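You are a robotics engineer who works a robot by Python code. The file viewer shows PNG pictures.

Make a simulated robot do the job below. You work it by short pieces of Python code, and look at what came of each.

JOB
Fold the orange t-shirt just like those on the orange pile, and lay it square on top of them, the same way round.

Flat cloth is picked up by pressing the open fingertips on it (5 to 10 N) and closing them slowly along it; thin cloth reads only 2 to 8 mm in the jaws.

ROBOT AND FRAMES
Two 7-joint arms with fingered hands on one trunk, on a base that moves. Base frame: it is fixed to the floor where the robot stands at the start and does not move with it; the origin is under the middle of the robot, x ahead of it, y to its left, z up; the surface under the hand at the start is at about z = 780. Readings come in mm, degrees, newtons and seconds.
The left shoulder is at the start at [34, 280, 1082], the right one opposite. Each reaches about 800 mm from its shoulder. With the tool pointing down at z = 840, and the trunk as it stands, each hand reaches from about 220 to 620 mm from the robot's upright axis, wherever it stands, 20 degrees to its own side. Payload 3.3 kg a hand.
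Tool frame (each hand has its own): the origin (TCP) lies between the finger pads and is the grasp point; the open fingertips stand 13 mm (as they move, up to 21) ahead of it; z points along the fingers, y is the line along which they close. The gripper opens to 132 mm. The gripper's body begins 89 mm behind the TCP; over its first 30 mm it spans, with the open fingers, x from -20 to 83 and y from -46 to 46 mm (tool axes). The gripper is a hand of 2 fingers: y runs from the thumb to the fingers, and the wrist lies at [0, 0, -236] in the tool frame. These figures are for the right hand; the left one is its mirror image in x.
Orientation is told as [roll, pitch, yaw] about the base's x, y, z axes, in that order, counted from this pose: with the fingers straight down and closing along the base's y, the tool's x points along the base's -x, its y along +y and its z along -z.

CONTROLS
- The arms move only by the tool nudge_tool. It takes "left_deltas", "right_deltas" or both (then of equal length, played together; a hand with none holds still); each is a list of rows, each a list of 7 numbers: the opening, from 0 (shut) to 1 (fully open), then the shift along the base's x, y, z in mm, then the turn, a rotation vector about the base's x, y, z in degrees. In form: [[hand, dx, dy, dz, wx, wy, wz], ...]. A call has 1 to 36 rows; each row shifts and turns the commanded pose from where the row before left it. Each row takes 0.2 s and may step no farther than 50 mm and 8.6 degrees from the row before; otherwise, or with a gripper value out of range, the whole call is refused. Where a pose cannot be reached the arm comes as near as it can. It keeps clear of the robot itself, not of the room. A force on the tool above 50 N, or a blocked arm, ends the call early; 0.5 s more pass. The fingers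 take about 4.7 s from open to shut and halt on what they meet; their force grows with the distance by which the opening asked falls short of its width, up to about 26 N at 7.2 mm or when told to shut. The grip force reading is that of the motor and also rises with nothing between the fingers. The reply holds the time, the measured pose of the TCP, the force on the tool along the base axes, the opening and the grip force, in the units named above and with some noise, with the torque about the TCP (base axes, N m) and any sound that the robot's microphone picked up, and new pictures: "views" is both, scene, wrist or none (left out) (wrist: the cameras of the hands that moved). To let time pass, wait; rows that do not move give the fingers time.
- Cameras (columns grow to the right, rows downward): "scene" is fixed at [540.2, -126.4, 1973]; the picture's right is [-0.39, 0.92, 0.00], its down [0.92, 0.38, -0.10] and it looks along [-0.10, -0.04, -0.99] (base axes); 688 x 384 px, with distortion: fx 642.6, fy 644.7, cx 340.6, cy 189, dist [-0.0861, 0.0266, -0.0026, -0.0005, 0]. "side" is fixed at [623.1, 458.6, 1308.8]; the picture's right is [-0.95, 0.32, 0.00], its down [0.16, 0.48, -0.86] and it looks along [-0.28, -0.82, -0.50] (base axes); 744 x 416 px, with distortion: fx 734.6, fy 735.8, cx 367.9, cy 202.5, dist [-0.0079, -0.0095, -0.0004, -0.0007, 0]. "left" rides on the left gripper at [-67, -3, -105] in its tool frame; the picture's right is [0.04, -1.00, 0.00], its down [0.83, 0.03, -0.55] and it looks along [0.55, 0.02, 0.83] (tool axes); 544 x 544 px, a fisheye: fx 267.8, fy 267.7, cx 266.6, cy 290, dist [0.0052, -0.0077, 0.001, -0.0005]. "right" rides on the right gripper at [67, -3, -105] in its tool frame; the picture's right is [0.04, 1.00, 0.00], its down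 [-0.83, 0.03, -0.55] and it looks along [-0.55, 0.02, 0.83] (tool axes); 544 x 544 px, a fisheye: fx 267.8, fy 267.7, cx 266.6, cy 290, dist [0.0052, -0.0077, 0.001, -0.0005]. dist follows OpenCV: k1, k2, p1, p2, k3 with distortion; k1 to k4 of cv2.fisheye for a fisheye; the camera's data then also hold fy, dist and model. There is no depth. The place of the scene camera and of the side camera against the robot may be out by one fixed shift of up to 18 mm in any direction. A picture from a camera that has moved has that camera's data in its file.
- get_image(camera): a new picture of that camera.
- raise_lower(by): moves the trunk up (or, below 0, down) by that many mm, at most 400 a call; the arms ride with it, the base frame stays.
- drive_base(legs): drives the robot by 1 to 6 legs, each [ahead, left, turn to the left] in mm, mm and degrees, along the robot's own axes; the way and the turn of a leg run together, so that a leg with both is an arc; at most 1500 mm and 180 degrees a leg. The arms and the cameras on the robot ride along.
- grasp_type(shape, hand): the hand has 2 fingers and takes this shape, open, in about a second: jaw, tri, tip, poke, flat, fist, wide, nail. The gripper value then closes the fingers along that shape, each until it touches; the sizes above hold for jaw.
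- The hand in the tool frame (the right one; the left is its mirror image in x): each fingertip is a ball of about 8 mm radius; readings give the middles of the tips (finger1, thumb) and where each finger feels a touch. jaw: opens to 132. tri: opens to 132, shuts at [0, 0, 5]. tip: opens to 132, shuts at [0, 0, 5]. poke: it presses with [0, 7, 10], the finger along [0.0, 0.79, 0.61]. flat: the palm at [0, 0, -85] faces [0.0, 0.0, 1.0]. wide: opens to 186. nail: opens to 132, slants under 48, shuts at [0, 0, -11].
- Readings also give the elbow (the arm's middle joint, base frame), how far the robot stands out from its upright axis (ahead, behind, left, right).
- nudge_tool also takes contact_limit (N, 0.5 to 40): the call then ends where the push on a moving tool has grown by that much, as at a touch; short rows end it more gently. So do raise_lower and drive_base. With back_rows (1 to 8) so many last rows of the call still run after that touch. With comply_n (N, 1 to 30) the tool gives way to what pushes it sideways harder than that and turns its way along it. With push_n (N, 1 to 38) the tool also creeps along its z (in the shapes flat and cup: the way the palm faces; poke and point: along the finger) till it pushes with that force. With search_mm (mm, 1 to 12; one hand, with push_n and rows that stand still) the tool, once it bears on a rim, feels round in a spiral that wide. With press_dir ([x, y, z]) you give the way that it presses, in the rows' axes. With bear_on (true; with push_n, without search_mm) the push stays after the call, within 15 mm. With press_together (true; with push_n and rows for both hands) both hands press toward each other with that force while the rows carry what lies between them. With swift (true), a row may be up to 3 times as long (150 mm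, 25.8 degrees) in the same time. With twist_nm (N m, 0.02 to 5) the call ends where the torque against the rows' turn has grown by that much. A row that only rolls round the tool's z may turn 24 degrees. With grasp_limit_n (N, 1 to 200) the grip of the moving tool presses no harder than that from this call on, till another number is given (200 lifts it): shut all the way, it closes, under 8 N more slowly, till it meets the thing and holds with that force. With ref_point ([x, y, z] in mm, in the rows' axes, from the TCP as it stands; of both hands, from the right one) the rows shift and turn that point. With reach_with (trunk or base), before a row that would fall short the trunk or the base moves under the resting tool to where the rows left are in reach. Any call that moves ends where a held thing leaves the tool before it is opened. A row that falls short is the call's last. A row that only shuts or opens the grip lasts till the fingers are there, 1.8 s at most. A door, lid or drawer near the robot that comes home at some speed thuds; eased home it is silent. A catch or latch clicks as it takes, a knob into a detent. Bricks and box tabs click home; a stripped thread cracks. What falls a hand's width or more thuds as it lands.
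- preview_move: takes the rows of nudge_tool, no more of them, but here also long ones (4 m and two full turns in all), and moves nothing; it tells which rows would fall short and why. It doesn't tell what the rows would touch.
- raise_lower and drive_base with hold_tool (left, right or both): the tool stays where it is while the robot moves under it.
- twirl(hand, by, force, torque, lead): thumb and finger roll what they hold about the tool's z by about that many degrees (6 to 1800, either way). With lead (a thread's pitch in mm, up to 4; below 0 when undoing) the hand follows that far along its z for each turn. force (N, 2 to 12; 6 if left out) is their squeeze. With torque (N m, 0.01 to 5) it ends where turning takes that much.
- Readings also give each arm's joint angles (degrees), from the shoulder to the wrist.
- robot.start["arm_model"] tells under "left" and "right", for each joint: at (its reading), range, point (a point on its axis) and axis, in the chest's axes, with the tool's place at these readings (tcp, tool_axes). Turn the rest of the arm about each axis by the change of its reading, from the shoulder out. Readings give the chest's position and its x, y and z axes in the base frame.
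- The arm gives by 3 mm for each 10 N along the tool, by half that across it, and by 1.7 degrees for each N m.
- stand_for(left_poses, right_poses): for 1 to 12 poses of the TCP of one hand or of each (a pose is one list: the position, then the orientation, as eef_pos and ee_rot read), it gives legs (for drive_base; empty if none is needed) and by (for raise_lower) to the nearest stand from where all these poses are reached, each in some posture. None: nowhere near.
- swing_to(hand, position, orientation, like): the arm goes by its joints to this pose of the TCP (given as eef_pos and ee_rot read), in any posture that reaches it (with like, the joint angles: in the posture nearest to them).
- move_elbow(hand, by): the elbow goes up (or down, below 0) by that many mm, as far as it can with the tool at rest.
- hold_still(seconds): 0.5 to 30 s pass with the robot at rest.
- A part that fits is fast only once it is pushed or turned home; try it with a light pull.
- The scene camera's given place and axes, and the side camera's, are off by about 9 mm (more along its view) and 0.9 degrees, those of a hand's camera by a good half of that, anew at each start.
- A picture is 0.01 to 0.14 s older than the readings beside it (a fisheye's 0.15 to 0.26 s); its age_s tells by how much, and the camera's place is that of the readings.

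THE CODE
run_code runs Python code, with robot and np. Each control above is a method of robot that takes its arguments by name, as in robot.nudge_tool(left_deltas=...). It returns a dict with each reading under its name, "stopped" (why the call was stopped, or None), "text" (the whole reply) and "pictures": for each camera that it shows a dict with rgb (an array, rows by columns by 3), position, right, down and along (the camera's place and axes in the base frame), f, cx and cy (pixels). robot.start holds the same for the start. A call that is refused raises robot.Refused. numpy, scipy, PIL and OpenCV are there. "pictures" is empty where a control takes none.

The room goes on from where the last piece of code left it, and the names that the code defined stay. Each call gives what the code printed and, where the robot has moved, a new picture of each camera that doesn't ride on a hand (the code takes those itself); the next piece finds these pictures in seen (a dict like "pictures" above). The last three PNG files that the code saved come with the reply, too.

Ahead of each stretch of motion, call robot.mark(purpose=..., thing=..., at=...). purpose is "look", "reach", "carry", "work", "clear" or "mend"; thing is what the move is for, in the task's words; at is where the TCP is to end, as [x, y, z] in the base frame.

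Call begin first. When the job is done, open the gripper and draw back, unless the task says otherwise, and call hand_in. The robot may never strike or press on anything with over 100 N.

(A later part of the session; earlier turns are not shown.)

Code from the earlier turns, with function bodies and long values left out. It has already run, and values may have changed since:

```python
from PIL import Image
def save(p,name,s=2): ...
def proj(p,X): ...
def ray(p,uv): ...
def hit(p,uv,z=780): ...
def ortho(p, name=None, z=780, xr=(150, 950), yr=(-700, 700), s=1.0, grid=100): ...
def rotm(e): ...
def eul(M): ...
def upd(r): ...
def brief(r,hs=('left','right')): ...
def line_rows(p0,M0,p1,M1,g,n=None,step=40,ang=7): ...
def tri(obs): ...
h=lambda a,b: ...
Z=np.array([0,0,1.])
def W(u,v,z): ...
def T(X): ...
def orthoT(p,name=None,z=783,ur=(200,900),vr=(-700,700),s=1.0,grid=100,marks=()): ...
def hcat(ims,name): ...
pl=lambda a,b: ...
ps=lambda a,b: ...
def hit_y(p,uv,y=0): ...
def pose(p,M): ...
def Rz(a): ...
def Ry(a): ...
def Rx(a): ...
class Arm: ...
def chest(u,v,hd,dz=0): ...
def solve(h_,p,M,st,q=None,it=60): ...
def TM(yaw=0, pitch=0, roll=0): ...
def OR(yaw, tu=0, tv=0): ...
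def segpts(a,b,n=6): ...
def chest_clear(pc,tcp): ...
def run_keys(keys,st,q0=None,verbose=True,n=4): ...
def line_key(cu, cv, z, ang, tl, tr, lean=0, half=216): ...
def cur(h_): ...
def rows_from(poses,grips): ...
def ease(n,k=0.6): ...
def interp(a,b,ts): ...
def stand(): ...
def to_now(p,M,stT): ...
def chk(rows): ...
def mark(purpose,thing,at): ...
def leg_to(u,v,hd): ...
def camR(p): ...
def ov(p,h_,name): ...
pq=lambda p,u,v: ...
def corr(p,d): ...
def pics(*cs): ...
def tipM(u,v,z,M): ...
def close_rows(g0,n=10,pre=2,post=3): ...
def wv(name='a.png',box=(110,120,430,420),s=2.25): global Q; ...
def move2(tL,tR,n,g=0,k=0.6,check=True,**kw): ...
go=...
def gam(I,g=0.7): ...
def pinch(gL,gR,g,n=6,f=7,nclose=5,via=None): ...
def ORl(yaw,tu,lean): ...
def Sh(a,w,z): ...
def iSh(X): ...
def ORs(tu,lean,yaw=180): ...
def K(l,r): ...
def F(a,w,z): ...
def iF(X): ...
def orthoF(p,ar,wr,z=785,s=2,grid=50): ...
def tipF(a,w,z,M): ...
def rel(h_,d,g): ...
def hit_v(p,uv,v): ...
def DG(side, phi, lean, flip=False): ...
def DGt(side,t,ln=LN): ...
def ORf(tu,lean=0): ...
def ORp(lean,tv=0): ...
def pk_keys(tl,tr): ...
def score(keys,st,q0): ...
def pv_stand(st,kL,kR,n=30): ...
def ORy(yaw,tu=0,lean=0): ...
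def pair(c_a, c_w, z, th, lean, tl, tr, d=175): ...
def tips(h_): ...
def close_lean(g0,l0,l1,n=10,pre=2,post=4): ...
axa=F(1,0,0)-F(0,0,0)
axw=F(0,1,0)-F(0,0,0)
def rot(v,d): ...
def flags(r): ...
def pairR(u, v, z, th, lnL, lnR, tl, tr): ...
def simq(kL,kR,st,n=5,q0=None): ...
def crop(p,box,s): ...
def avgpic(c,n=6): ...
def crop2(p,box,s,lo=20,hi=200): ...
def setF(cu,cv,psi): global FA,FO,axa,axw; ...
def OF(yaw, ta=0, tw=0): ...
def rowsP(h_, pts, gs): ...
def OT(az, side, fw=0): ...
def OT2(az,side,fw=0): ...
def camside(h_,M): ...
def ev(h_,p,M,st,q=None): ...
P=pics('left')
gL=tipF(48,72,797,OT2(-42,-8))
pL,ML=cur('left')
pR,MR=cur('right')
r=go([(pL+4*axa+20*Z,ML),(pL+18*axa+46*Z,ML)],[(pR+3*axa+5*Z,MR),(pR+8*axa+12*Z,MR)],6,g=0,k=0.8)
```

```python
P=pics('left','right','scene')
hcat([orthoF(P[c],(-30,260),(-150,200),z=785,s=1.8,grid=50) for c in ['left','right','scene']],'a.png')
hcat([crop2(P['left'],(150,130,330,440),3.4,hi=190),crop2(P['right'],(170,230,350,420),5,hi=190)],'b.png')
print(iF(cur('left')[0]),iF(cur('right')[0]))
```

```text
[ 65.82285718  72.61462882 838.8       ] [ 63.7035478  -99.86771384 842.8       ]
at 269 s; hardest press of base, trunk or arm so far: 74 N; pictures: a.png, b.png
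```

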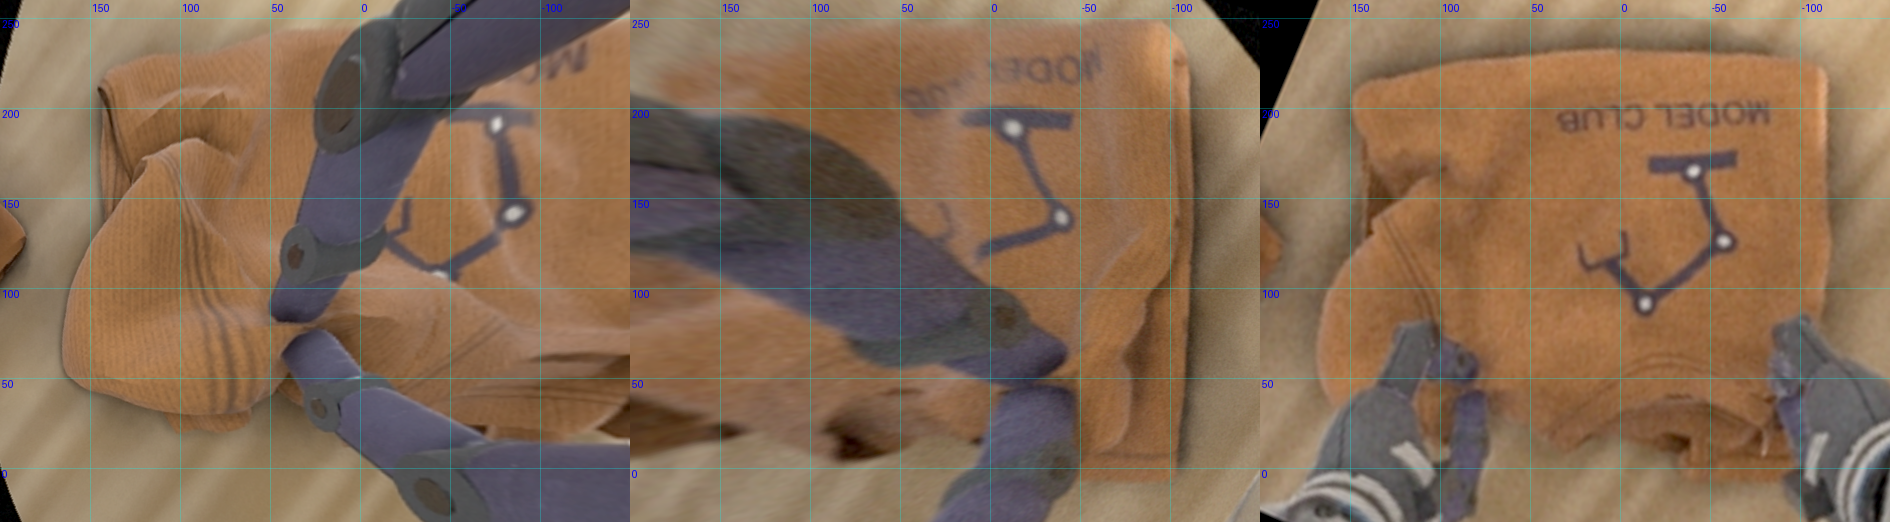

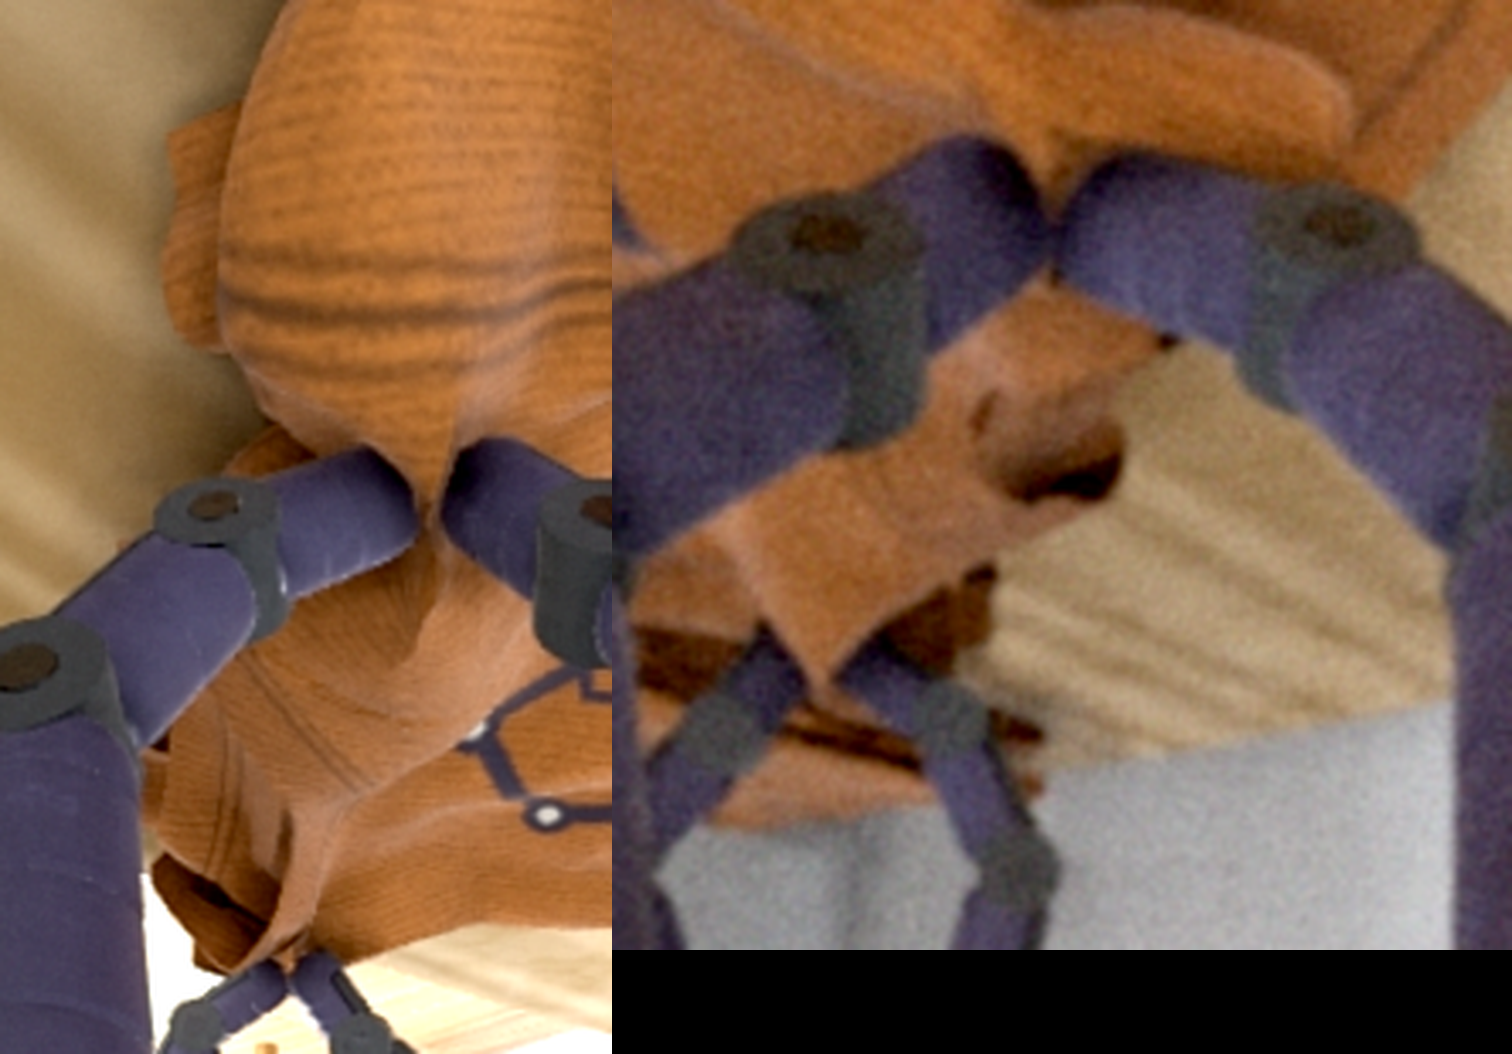

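```python
pL,ML=cur('left')
mark('mend','orange t-shirt',F(55,137,800))
pts=[(62,73,832,0),(57,74,820,0),(53,74,810,0.05),(52,74,806,0.1),(52,74,807,0.15),(52,74,810,0.2),(52,76,818,0.2),(52,84,828,0.2),(53,99,834,0.2),(54,117,835,0.2),(55,130,833,0.2),(55,136,831,0.2)]
a={'left_deltas':rowsP('left',[(F(x,y,z),ML) for x,y,z,g in pts],[g for x,y,z,g in pts])}
pv=robot.preview_move(**a)['text']; print(pv.split('\n')[0])
if 'every row' in pv:
    r=upd(robot.nudge_tool(**a)); brief(r); flags(r)
P=pics('left','right','scene')
hcat([gam(Image.fromarray(P['left']['rgb']).resize((800,800),Image.BICUBIC)),orthoF(P['left'],(-30,170),(20,200),z=790,s=4,grid=25)],'a.png')
```

```text
left hand would fall short: row 12 (row 12: joint 3 at its end (1 is at the shoulder); short by 8.0 mm and 0.0 degrees; another posture of the arm reaches the last pose; with reach_with the robot looks for a place from which the rows are in reach)
at 269 s; hardest press of base, trunk or arm so far: 74 N; pictures: scene, side, a.png
```

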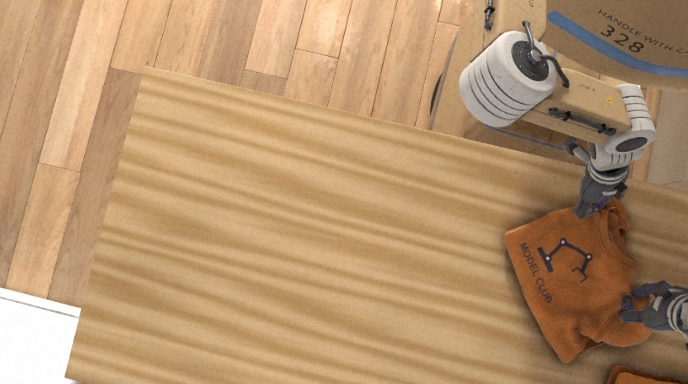

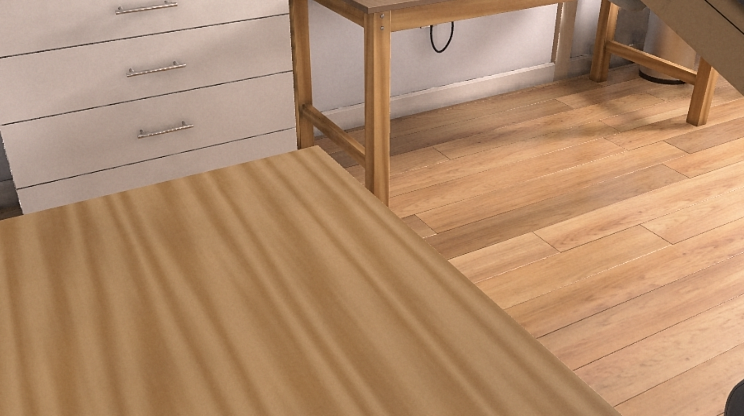

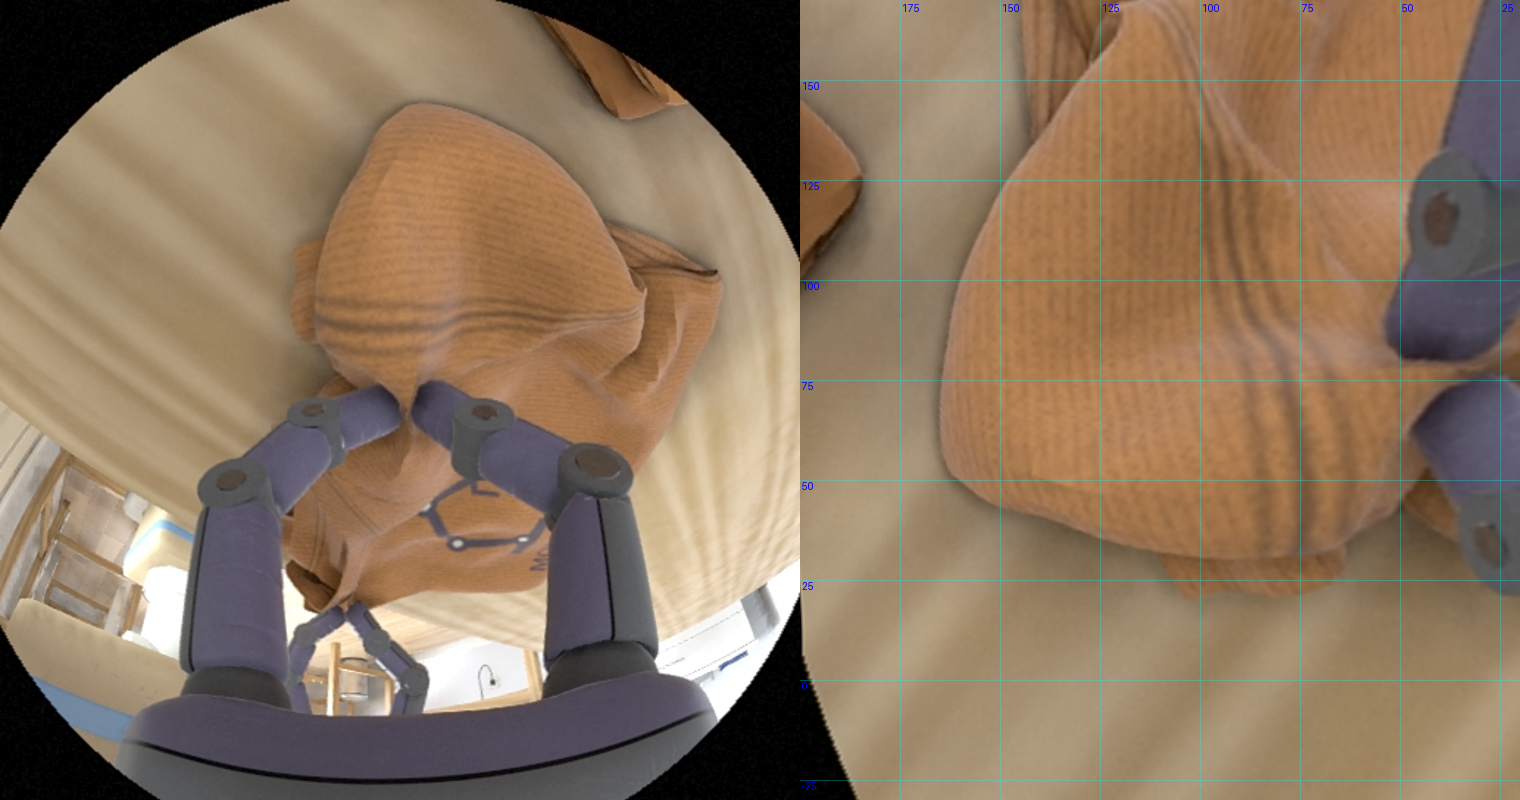

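```python
M1=OT2(-42,12)
ts=[0,0,0,0,0,0,0.08,0.25,0.5,0.75,0.92,1]
Ms=[m for p,m in interp((pL,ML),(pL,M1),ts)]
a={'left_deltas':rowsP('left',[(F(x,y,z),m) for (x,y,z,g),m in zip(pts,Ms)],[g for x,y,z,g in pts])}
pv=robot.preview_move(**a)['text']; print(pv.split('\n')[0])
if 'every row' in pv:
    r=upd(robot.nudge_tool(**a)); brief(r); flags(r)
P=pics('left','right','scene')
hcat([gam(Image.fromarray(P['left']['rgb']).resize((800,800),Image.BICUBIC)),orthoF(P['left'],(-30,170),(20,200),z=790,s=4,grid=25)],'a.png')
```

```text
every row is in reach
t 272.0 stopped None
left [435.1 436.2 830.7] [  0.2 -11.8  57.6] F [-0.1, 0.5, 0.1] w 27.9 gf 0.0 q [ 114.   -8. -133.   53.  -69.   32.  -69.]
right [272.8 264.  842.7] [  0.  -24.   59.6] F [-0.3, 0.3, -0.1] w 8.8 gf 25.9 q [ 122.    3. -109.  117.  -50.   -5.   62.]
['hardest press of base, trunk or arm so far: 74 N', 'stops so far: 1']
at 272 s; hardest press of base, trunk or arm so far: 74 N; pictures: scene, side, a.png
```

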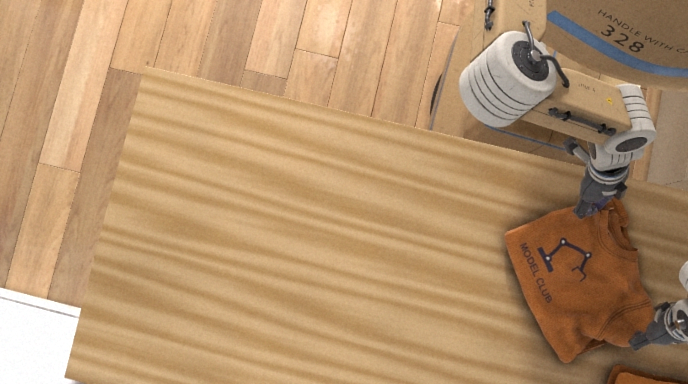

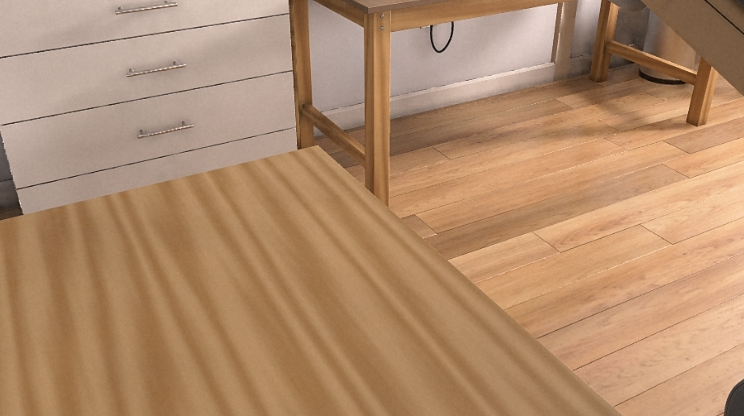

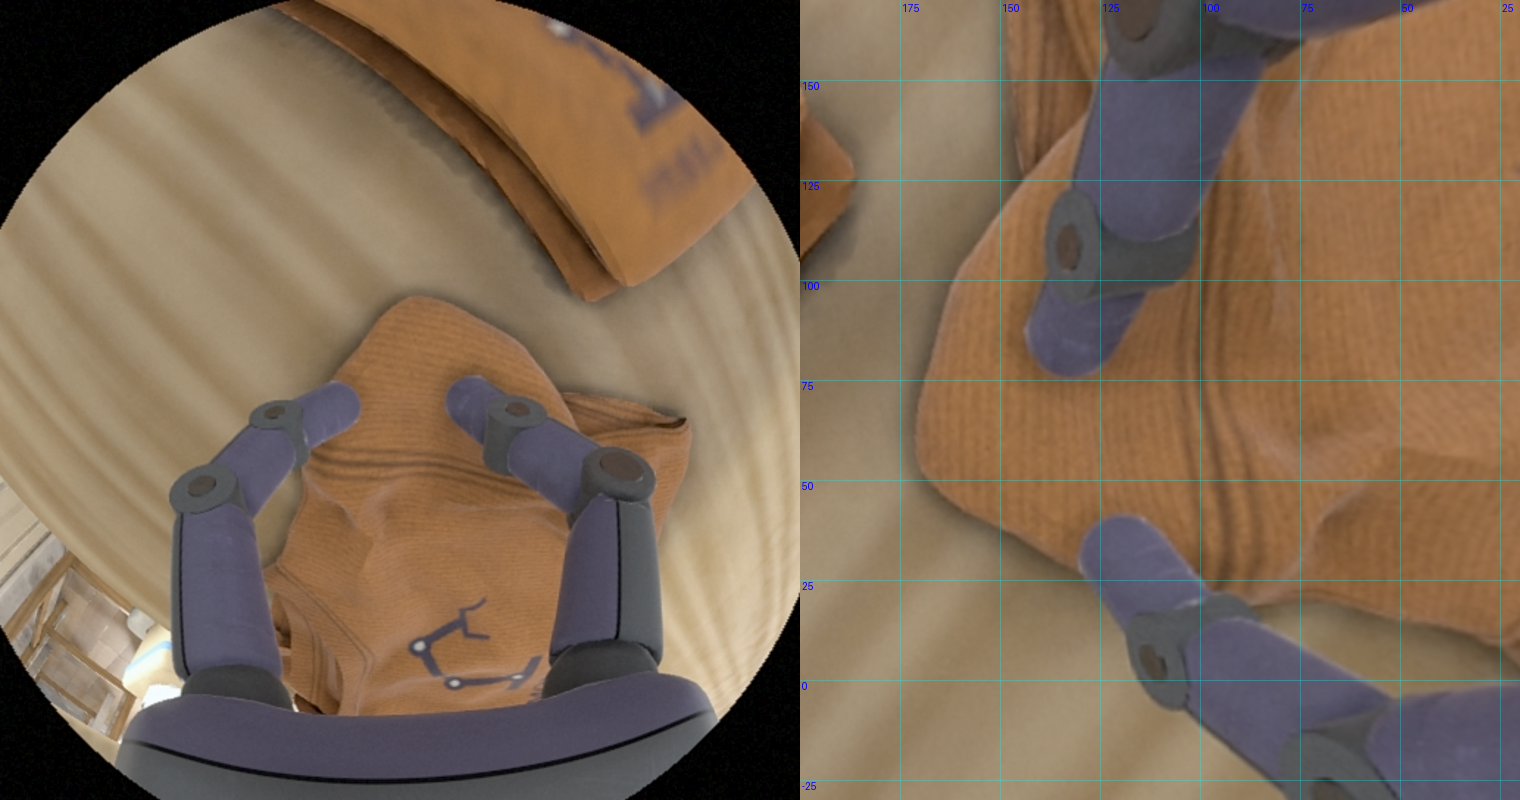

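```python
gL=tipF(56,143,796,OT2(-44,12))
q,e,el=ev('left',gL[0]-8*Z,gL[1],stand()[:3]); print(q.round(),e)
r=go([gL],None,4,g=0.21,k=0.8)
r=upd(robot.nudge_tool(left_deltas=close_rows(0.21,5,pre=4,post=3),push_n=5,press_dir=[0,0,-1])); brief(r); flags(r); print(tips('left'))
pL,ML=cur('left')
if r['left_grip_width']>3:
    r=go([(pL+4*axa+20*Z,ML),(pL+20*axa-3*axw+48*Z,OT2(-44,16))],None,6,g=0,k=0.8); flags(r)
wv('a.png',box=(60,60,480,460),s=1.8)
```

```text
[ 107.   -9. -132.   45.  -69.   27.  -76.] 1.409811054967432e-10
t 273.2 stopped None
left [439.5 439.  801.4] [  0.2 -12.1  55.8] F [-0.2, 0.1, 1.2] w 27.9 gf 0.0 q [ 111.   -8. -134.   52.  -66.   29.  -70.]
right [272.7 264.  842.8] [  0.  -24.   59.6] F [-0.4, 0.0, 0.1] w 8.8 gf 26.0 q [ 122.    3. -109.  117.  -50.   -4.   62.]
t 277.0 stopped None
left [439.6 438.4 797.5] [  0.  -12.1  55.8] F [0.9, -0.9, 5.6] w 9.9 gf 25.8 q [ 110.   -8. -134.   52.  -66.   28.  -70.]
right [272.8 263.9 842.8] [  0.  -24.   59.6] F [-0.4, 0.2, 0.1] w 8.8 gf 26.2 q [ 122.    3. -109.  117.  -50.   -4.   62.]
['hardest press of base, trunk or arm so far: 74 N', 'stops so far: 1']
[array([ 48.9, 140. , 794.7]), array([ 64.8, 143.5, 796. ])]
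t 279.0 stopped None
left [451.6 422.5 844.1] [ -0.1 -16.2  55.5] F [-0.2, 0.1, 0.2] w 9.7 gf 25.7 q [ 114.  -15. -138.   46.  -69.   34.  -72.]
right [272.9 263.9 842.7] [  0.  -24.   59.6] F [-0.3, 0.2, 0.1] w 8.8 gf 26.2 q [ 122.    3. -109.  117.  -50.   -4.   62.]
['hardest press of base, trunk or arm so far: 74 N', 'stops so far: 1']
at 280 s; hardest press of base, trunk or arm so far: 74 N; pictures: scene, side, a.png
```

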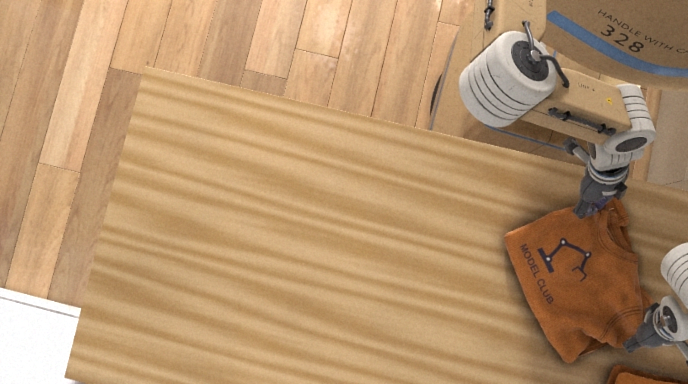

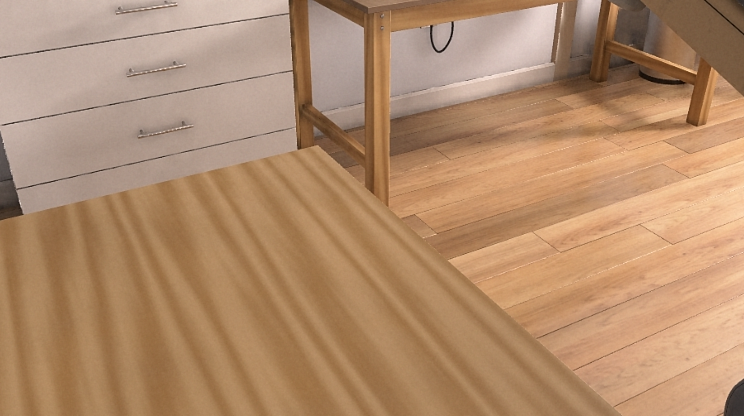

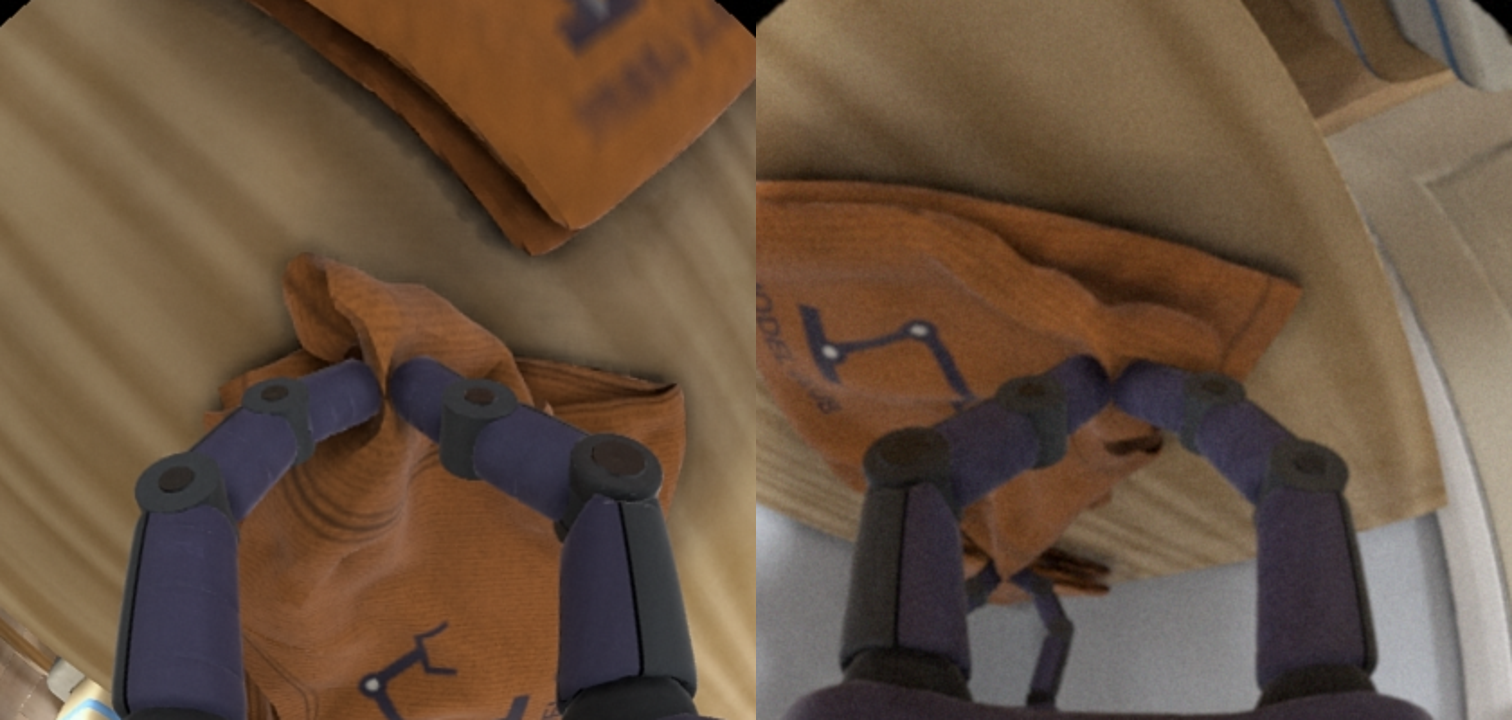

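```python
kL=[(F(78,139,862),OT2(-44,12,12)),(F(82,138,888),OT2(-44,10,26))]
kR=[(F(80,-100,868),OT2(-40,24,0)),(F(105,-100,890),OT2(-40,24,0))]
simq(kL,kR,stand())
s0=stand(); stB=(s0[0]+138,s0[1]-197,s0[2])
eL=[(F(350,138,862),OT2(-44,14,30)),(F(372,138,818),OT2(-44,18,32))]; eR=[(F(380,-100,860),OT2(-40,24,5)),(F(402,-100,818),OT2(-40,24,8))]
simq([kL[0]]+eL,[kR[0]]+eR,stB+(0,),q0={'left':np.array([120,0,-120,70,-55,20,-60.]),'right':np.array([125,5,-110,110,-50,0,55.])})
go(kL,kR,6,g=0,k=0.8,dry=True)
```

```text
l 1 [ 119.    3. -124.   68.  -62.   19.  -65.] 0 0 elb [ 276.  476. 1189.]
l 2 [ 121.   18. -118.   87.  -53.    5.  -62.] 0 0 elb [ 267.  552. 1197.]
r 1 [ 123.    7. -108.  116.  -52.    0.   59.] 0 0 elb [ 240.  -82. 1218.]
r 2 [ 126.   12. -107.  115.  -52.    4.   55.] 0 0 elb [ 231. -106. 1227.]
l 1 [ 115.   15. -117.   87.  -50.   -5.  -62.] 0 0 elb [ 417.  341. 1175.]
l 2 [ 108.   11. -118.   83.  -47.  -14.  -64.] 0 0 elb [ 429.  320. 1140.]
r 1 [ 122.   13. -110.  116.  -55.   -3.   53.] 0 0 elb [ 379. -309. 1208.]
r 2 [ 117.   12. -115.  116.  -53.  -12.   51.] 0 0 elb [ 389. -309. 1184.]
['max step 10.9 mm 6.2 deg', 'max step 14.6 mm 0.0 deg'] every row is in reach
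left fingertips at the last pose, as now bent (base frame): [[450.0, 423.0, 882.0], [462.0, 413.0, 890.0]]
right fingertips at the last pose, as now bent (base frame): [[297.0, 239.0, 889.0], [310.0, 232.0, 888.0]]
at 281 s; hardest press of base, trunk or arm so far: 74 N; pictures: scene, side
```

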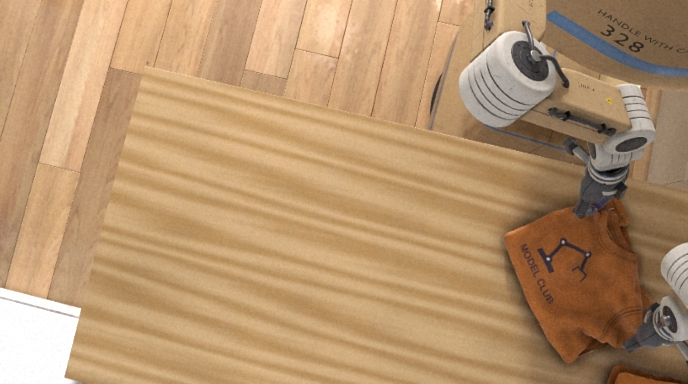

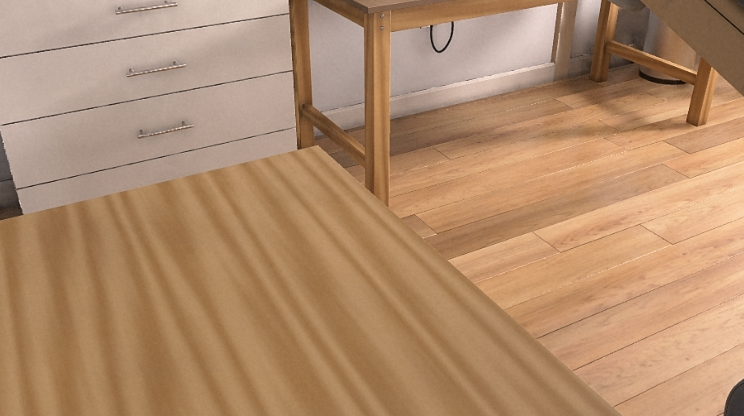

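```python
kL=[(F(78,139,862),OT2(-44,12,10)),(F(82,138,888),OT2(-44,10,19))]
mark('mend','orange t-shirt',F(402,-100,818))
r=go(kL,kR,6,g=0,k=0.8); flags(r)
if r is not None and r['stopped'] is None:
    s0=stand(); lg=leg_to(s0[0]+138,s0[1]-197,s0[2]); print(lg)
    r=upd(robot.drive_base(legs=[lg])); brief(r); flags(r); print(stand())
print(iF(cur('left')[0]),iF(cur('right')[0]))
P=pics('left','right','scene')
hcat([gam(Image.fromarray(P['left']['rgb'])),gam(Image.fromarray(P['right']['rgb']))],'a.png')
orthoF(P['scene'],(-30,480),(-180,260),z=790,s=1.8,grid=50).save('b.png')
```

```text
t 282.7 stopped None
left [454.3 418.7 887.4] [-19.   -9.9  55.5] F [-0.1, 0.5, 0.1] w 9.5 gf 26.1 q [ 120.   12. -116.   79.  -62.   12.  -64.]
right [301.7 234.5 889.9] [  0.  -24.   59.6] F [0.0, 0.5, -0.3] w 8.8 gf 25.7 q [ 127.   12. -107.  116.  -52.    4.   56.]
['hardest press of base, trunk or arm so far: 74 N', 'stops so far: 1']
[146.12845433829477, -191.04835731484553, 0.0]
t 284.9 stopped None
left [619.9 245.9 887.4] [-18.9  -9.8  55.6] F [0.1, 0.0, 0.4] w 9.5 gf 26.7 q [ 121.   12. -116.   79.  -62.   12.  -64.]
right [467.9  61.5 890. ] [  0.1 -24.   59.7] F [0.3, 0.1, -0.1] w 8.8 gf 26.2 q [ 127.   12. -107.  116.  -52.    4.   56.]
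['hardest press of base, trunk or arm so far: 74 N', 'stops so far: 1']
(np.float64(97.59041478392581), np.float64(21.72926465164697), -2.3999999999999995, -0.599999999999909)
[320.37974653 134.49734116 887.4       ] [ 344.95008535 -103.2076408   890.        ]
at 286 s; hardest press of base, trunk or arm so far: 74 N; pictures: scene, side, a.png, b.png
```

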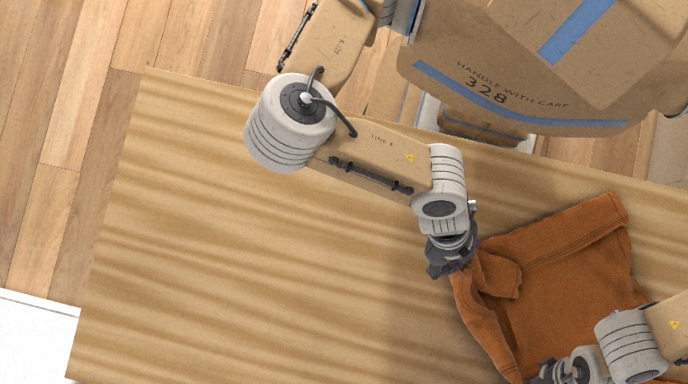

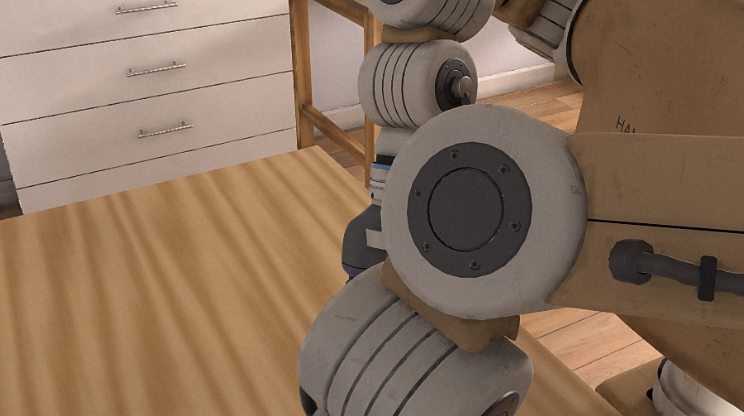

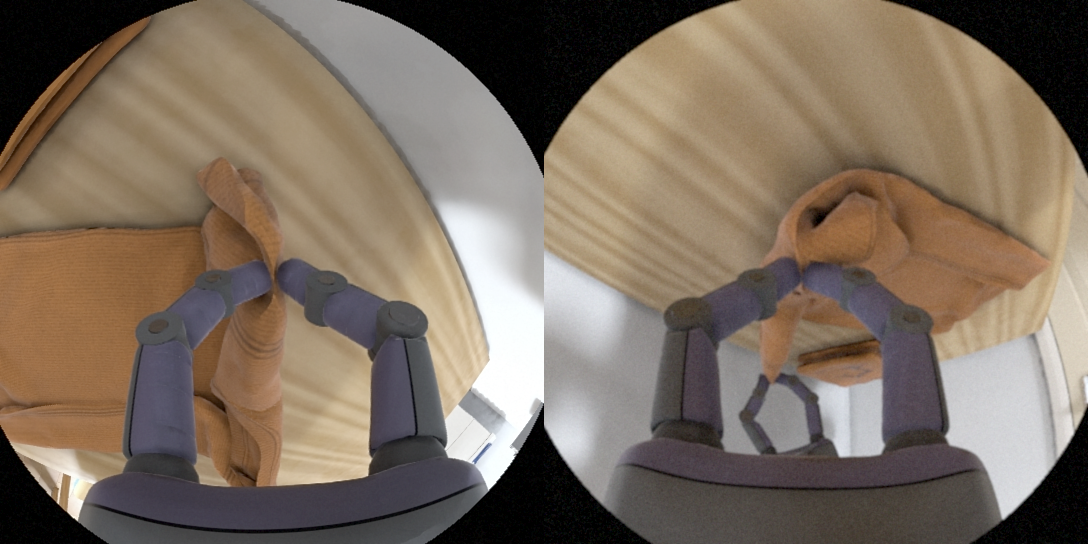

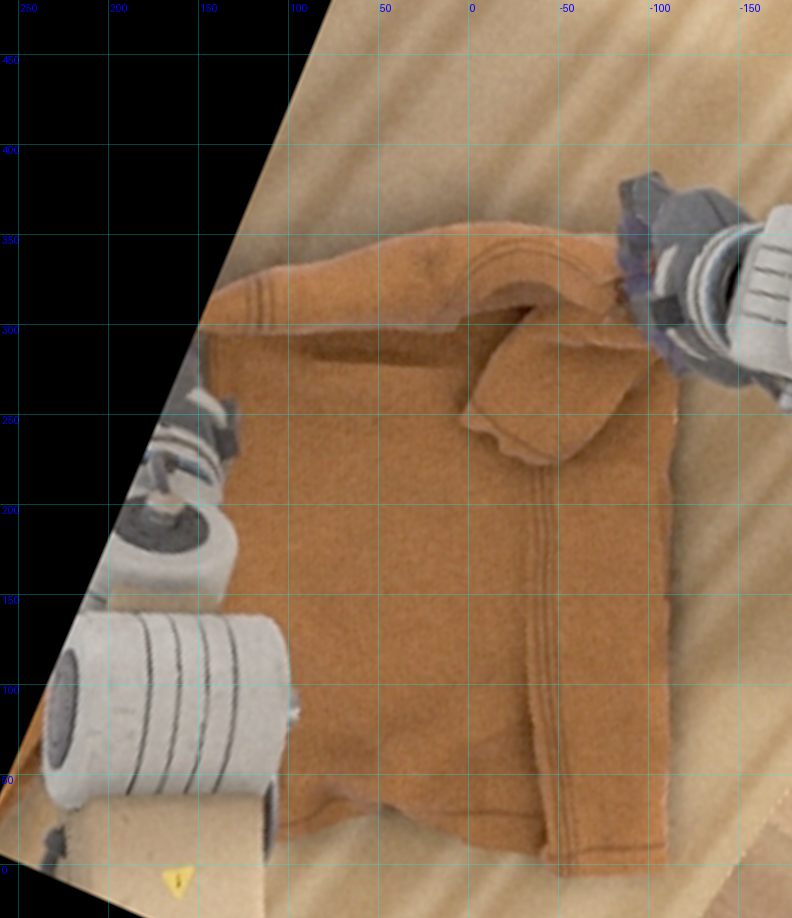

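```python
eL=[(F(365,135,858),OT2(-44,12,20)),(F(408,135,815),OT2(-44,14,24))]; eR=[(F(392,-103,860),OT2(-42,20,-12)),(F(436,-103,818),OT2(-44,18,-22))]
simq(eL,eR,stand())
go(eL,eR,9,g=0,k=0.8,dry=True)
hcat([crop2(P['left'],(120,130,330,500),2.6,hi=190),crop2(P['right'],(190,150,520,400),3,hi=190)],'a.png')
```

```text
l 1 [ 115.    2. -120.   67.  -57.   12.  -65.] 0 0 elb [ 420.  276. 1173.]
l 2 [ 106.   -3. -118.   56.  -54.    5.  -70.] 0 0 elb [ 428.  246. 1127.]
r 1 [ 119.   20. -113.  104.  -47.   17.   38.] 0 0 elb [ 377. -349. 1190.]
r 2 [ 111.   24. -118.   89.  -43.   30.   24.] 0 0 elb [ 385. -365. 1148.]
['max step 18.2 mm 1.3 deg', 'max step 18.6 mm 3.5 deg'] every row is in reach
left fingertips at the last pose, as now bent (base frame): [[678.0, 188.0, 810.0], [690.0, 178.0, 816.0]]
right fingertips at the last pose, as now bent (base frame): [[527.0, 1.0, 819.0], [539.0, -5.0, 812.0]]
at 286 s; hardest press of base, trunk or arm so far: 74 N; pictures: scene, side, a.png
```

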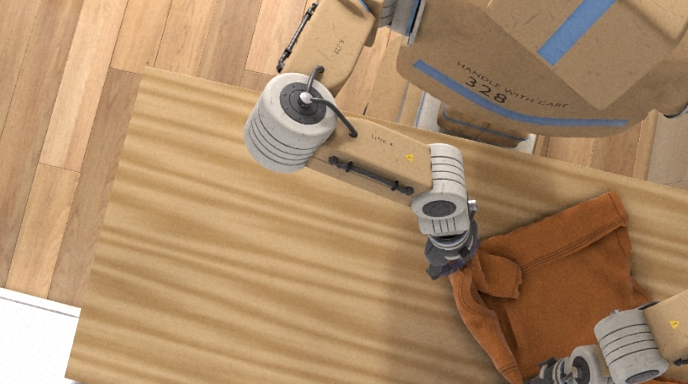

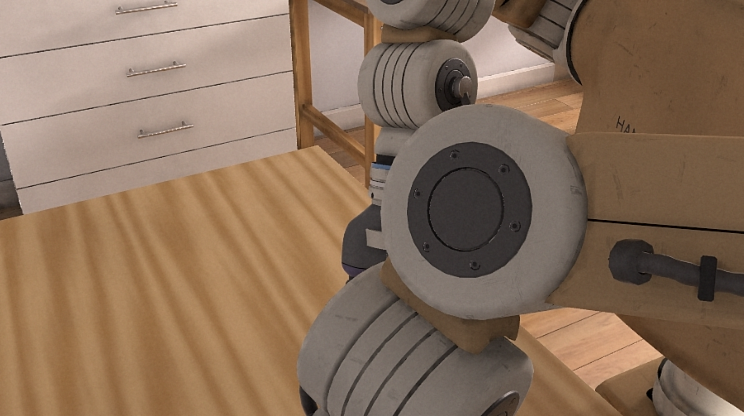

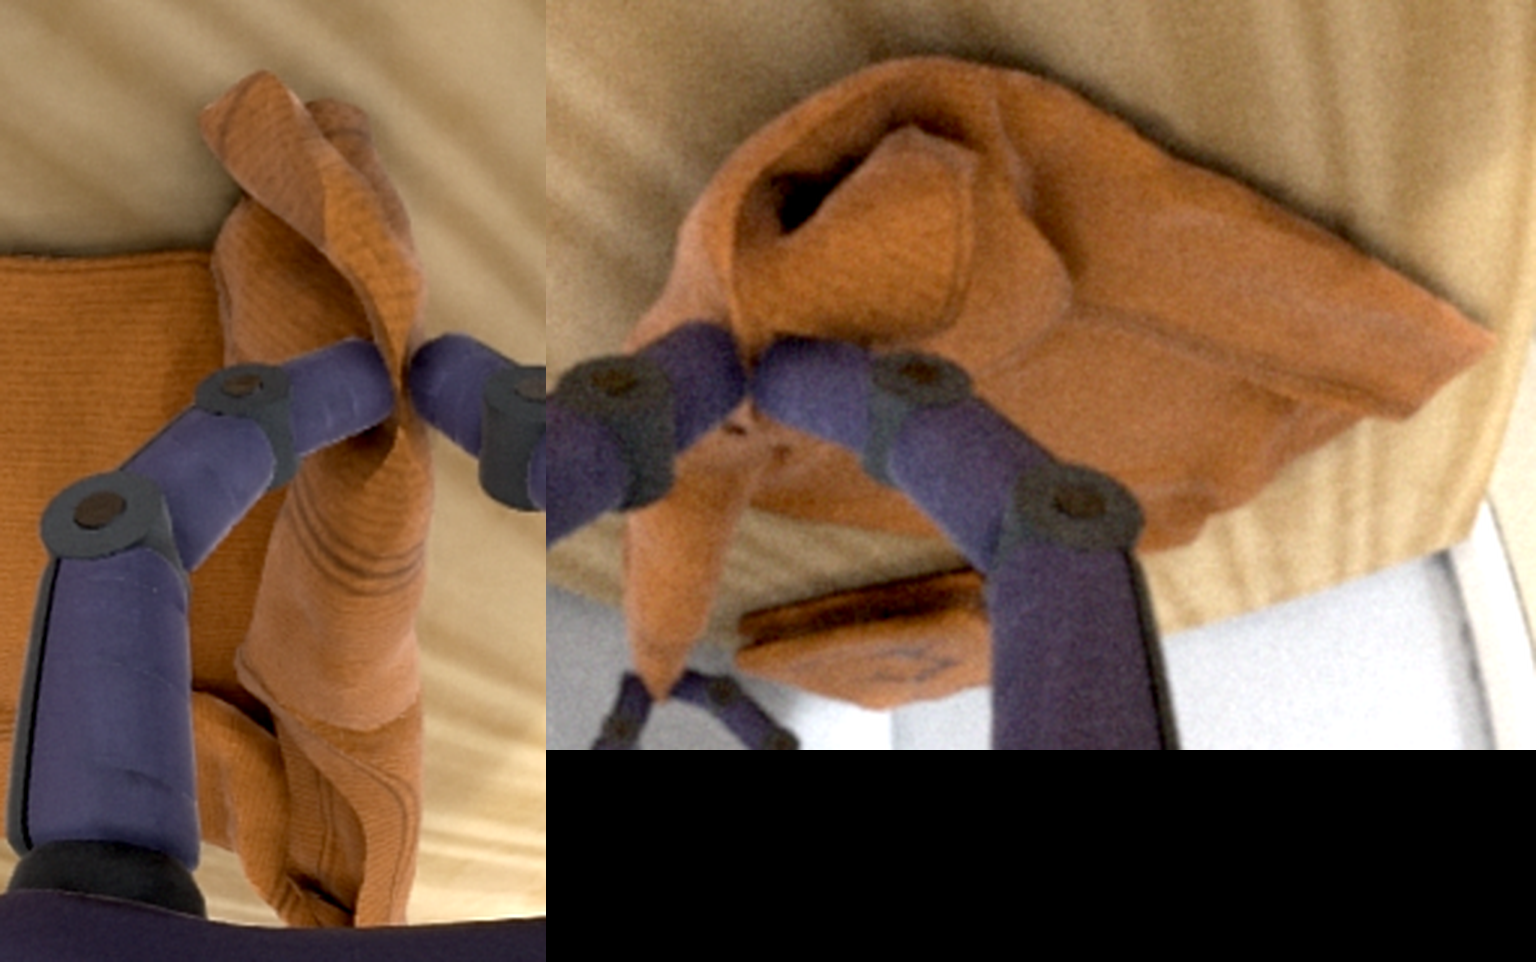

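```python
r=go(eL,eR,9,g=0,k=0.8); flags(r)
print(iF(cur('left')[0]),iF(cur('right')[0]))
P=pics('left','right','scene')
hcat([gam(Image.fromarray(P['left']['rgb']).resize((760,760),Image.BICUBIC)),gam(Image.fromarray(P['right']['rgb']).resize((760,760),Image.BICUBIC))],'a.png')
hcat([orthoF(P[c],(-30,500),(-180,260),z=790,s=1.5,grid=50) for c in ['scene','left']],'b.png')
```

```text
t 288.3 stopped None
left [681.8 183.7 814.8] [-23.9 -13.9  55.8] F [-0.1, 0.2, 0.5] w 9.5 gf 25.9 q [ 108.   -3. -121.   58.  -52.    6.  -67.]
right [531.8  -2.9 818.5] [ 22.1 -18.1  55.5] F [-0.5, 0.0, 0.0] w 8.8 gf 25.9 q [ 111.   24. -117.   90.  -44.   30.   24.]
['hardest press of base, trunk or arm so far: 74 N', 'stops so far: 1']
[408.13104057 134.89783351 814.8       ] [ 435.6721428  -102.92783308  818.5       ]
at 288 s; hardest press of base, trunk or arm so far: 74 N; pictures: scene, side, a.png, b.png
```

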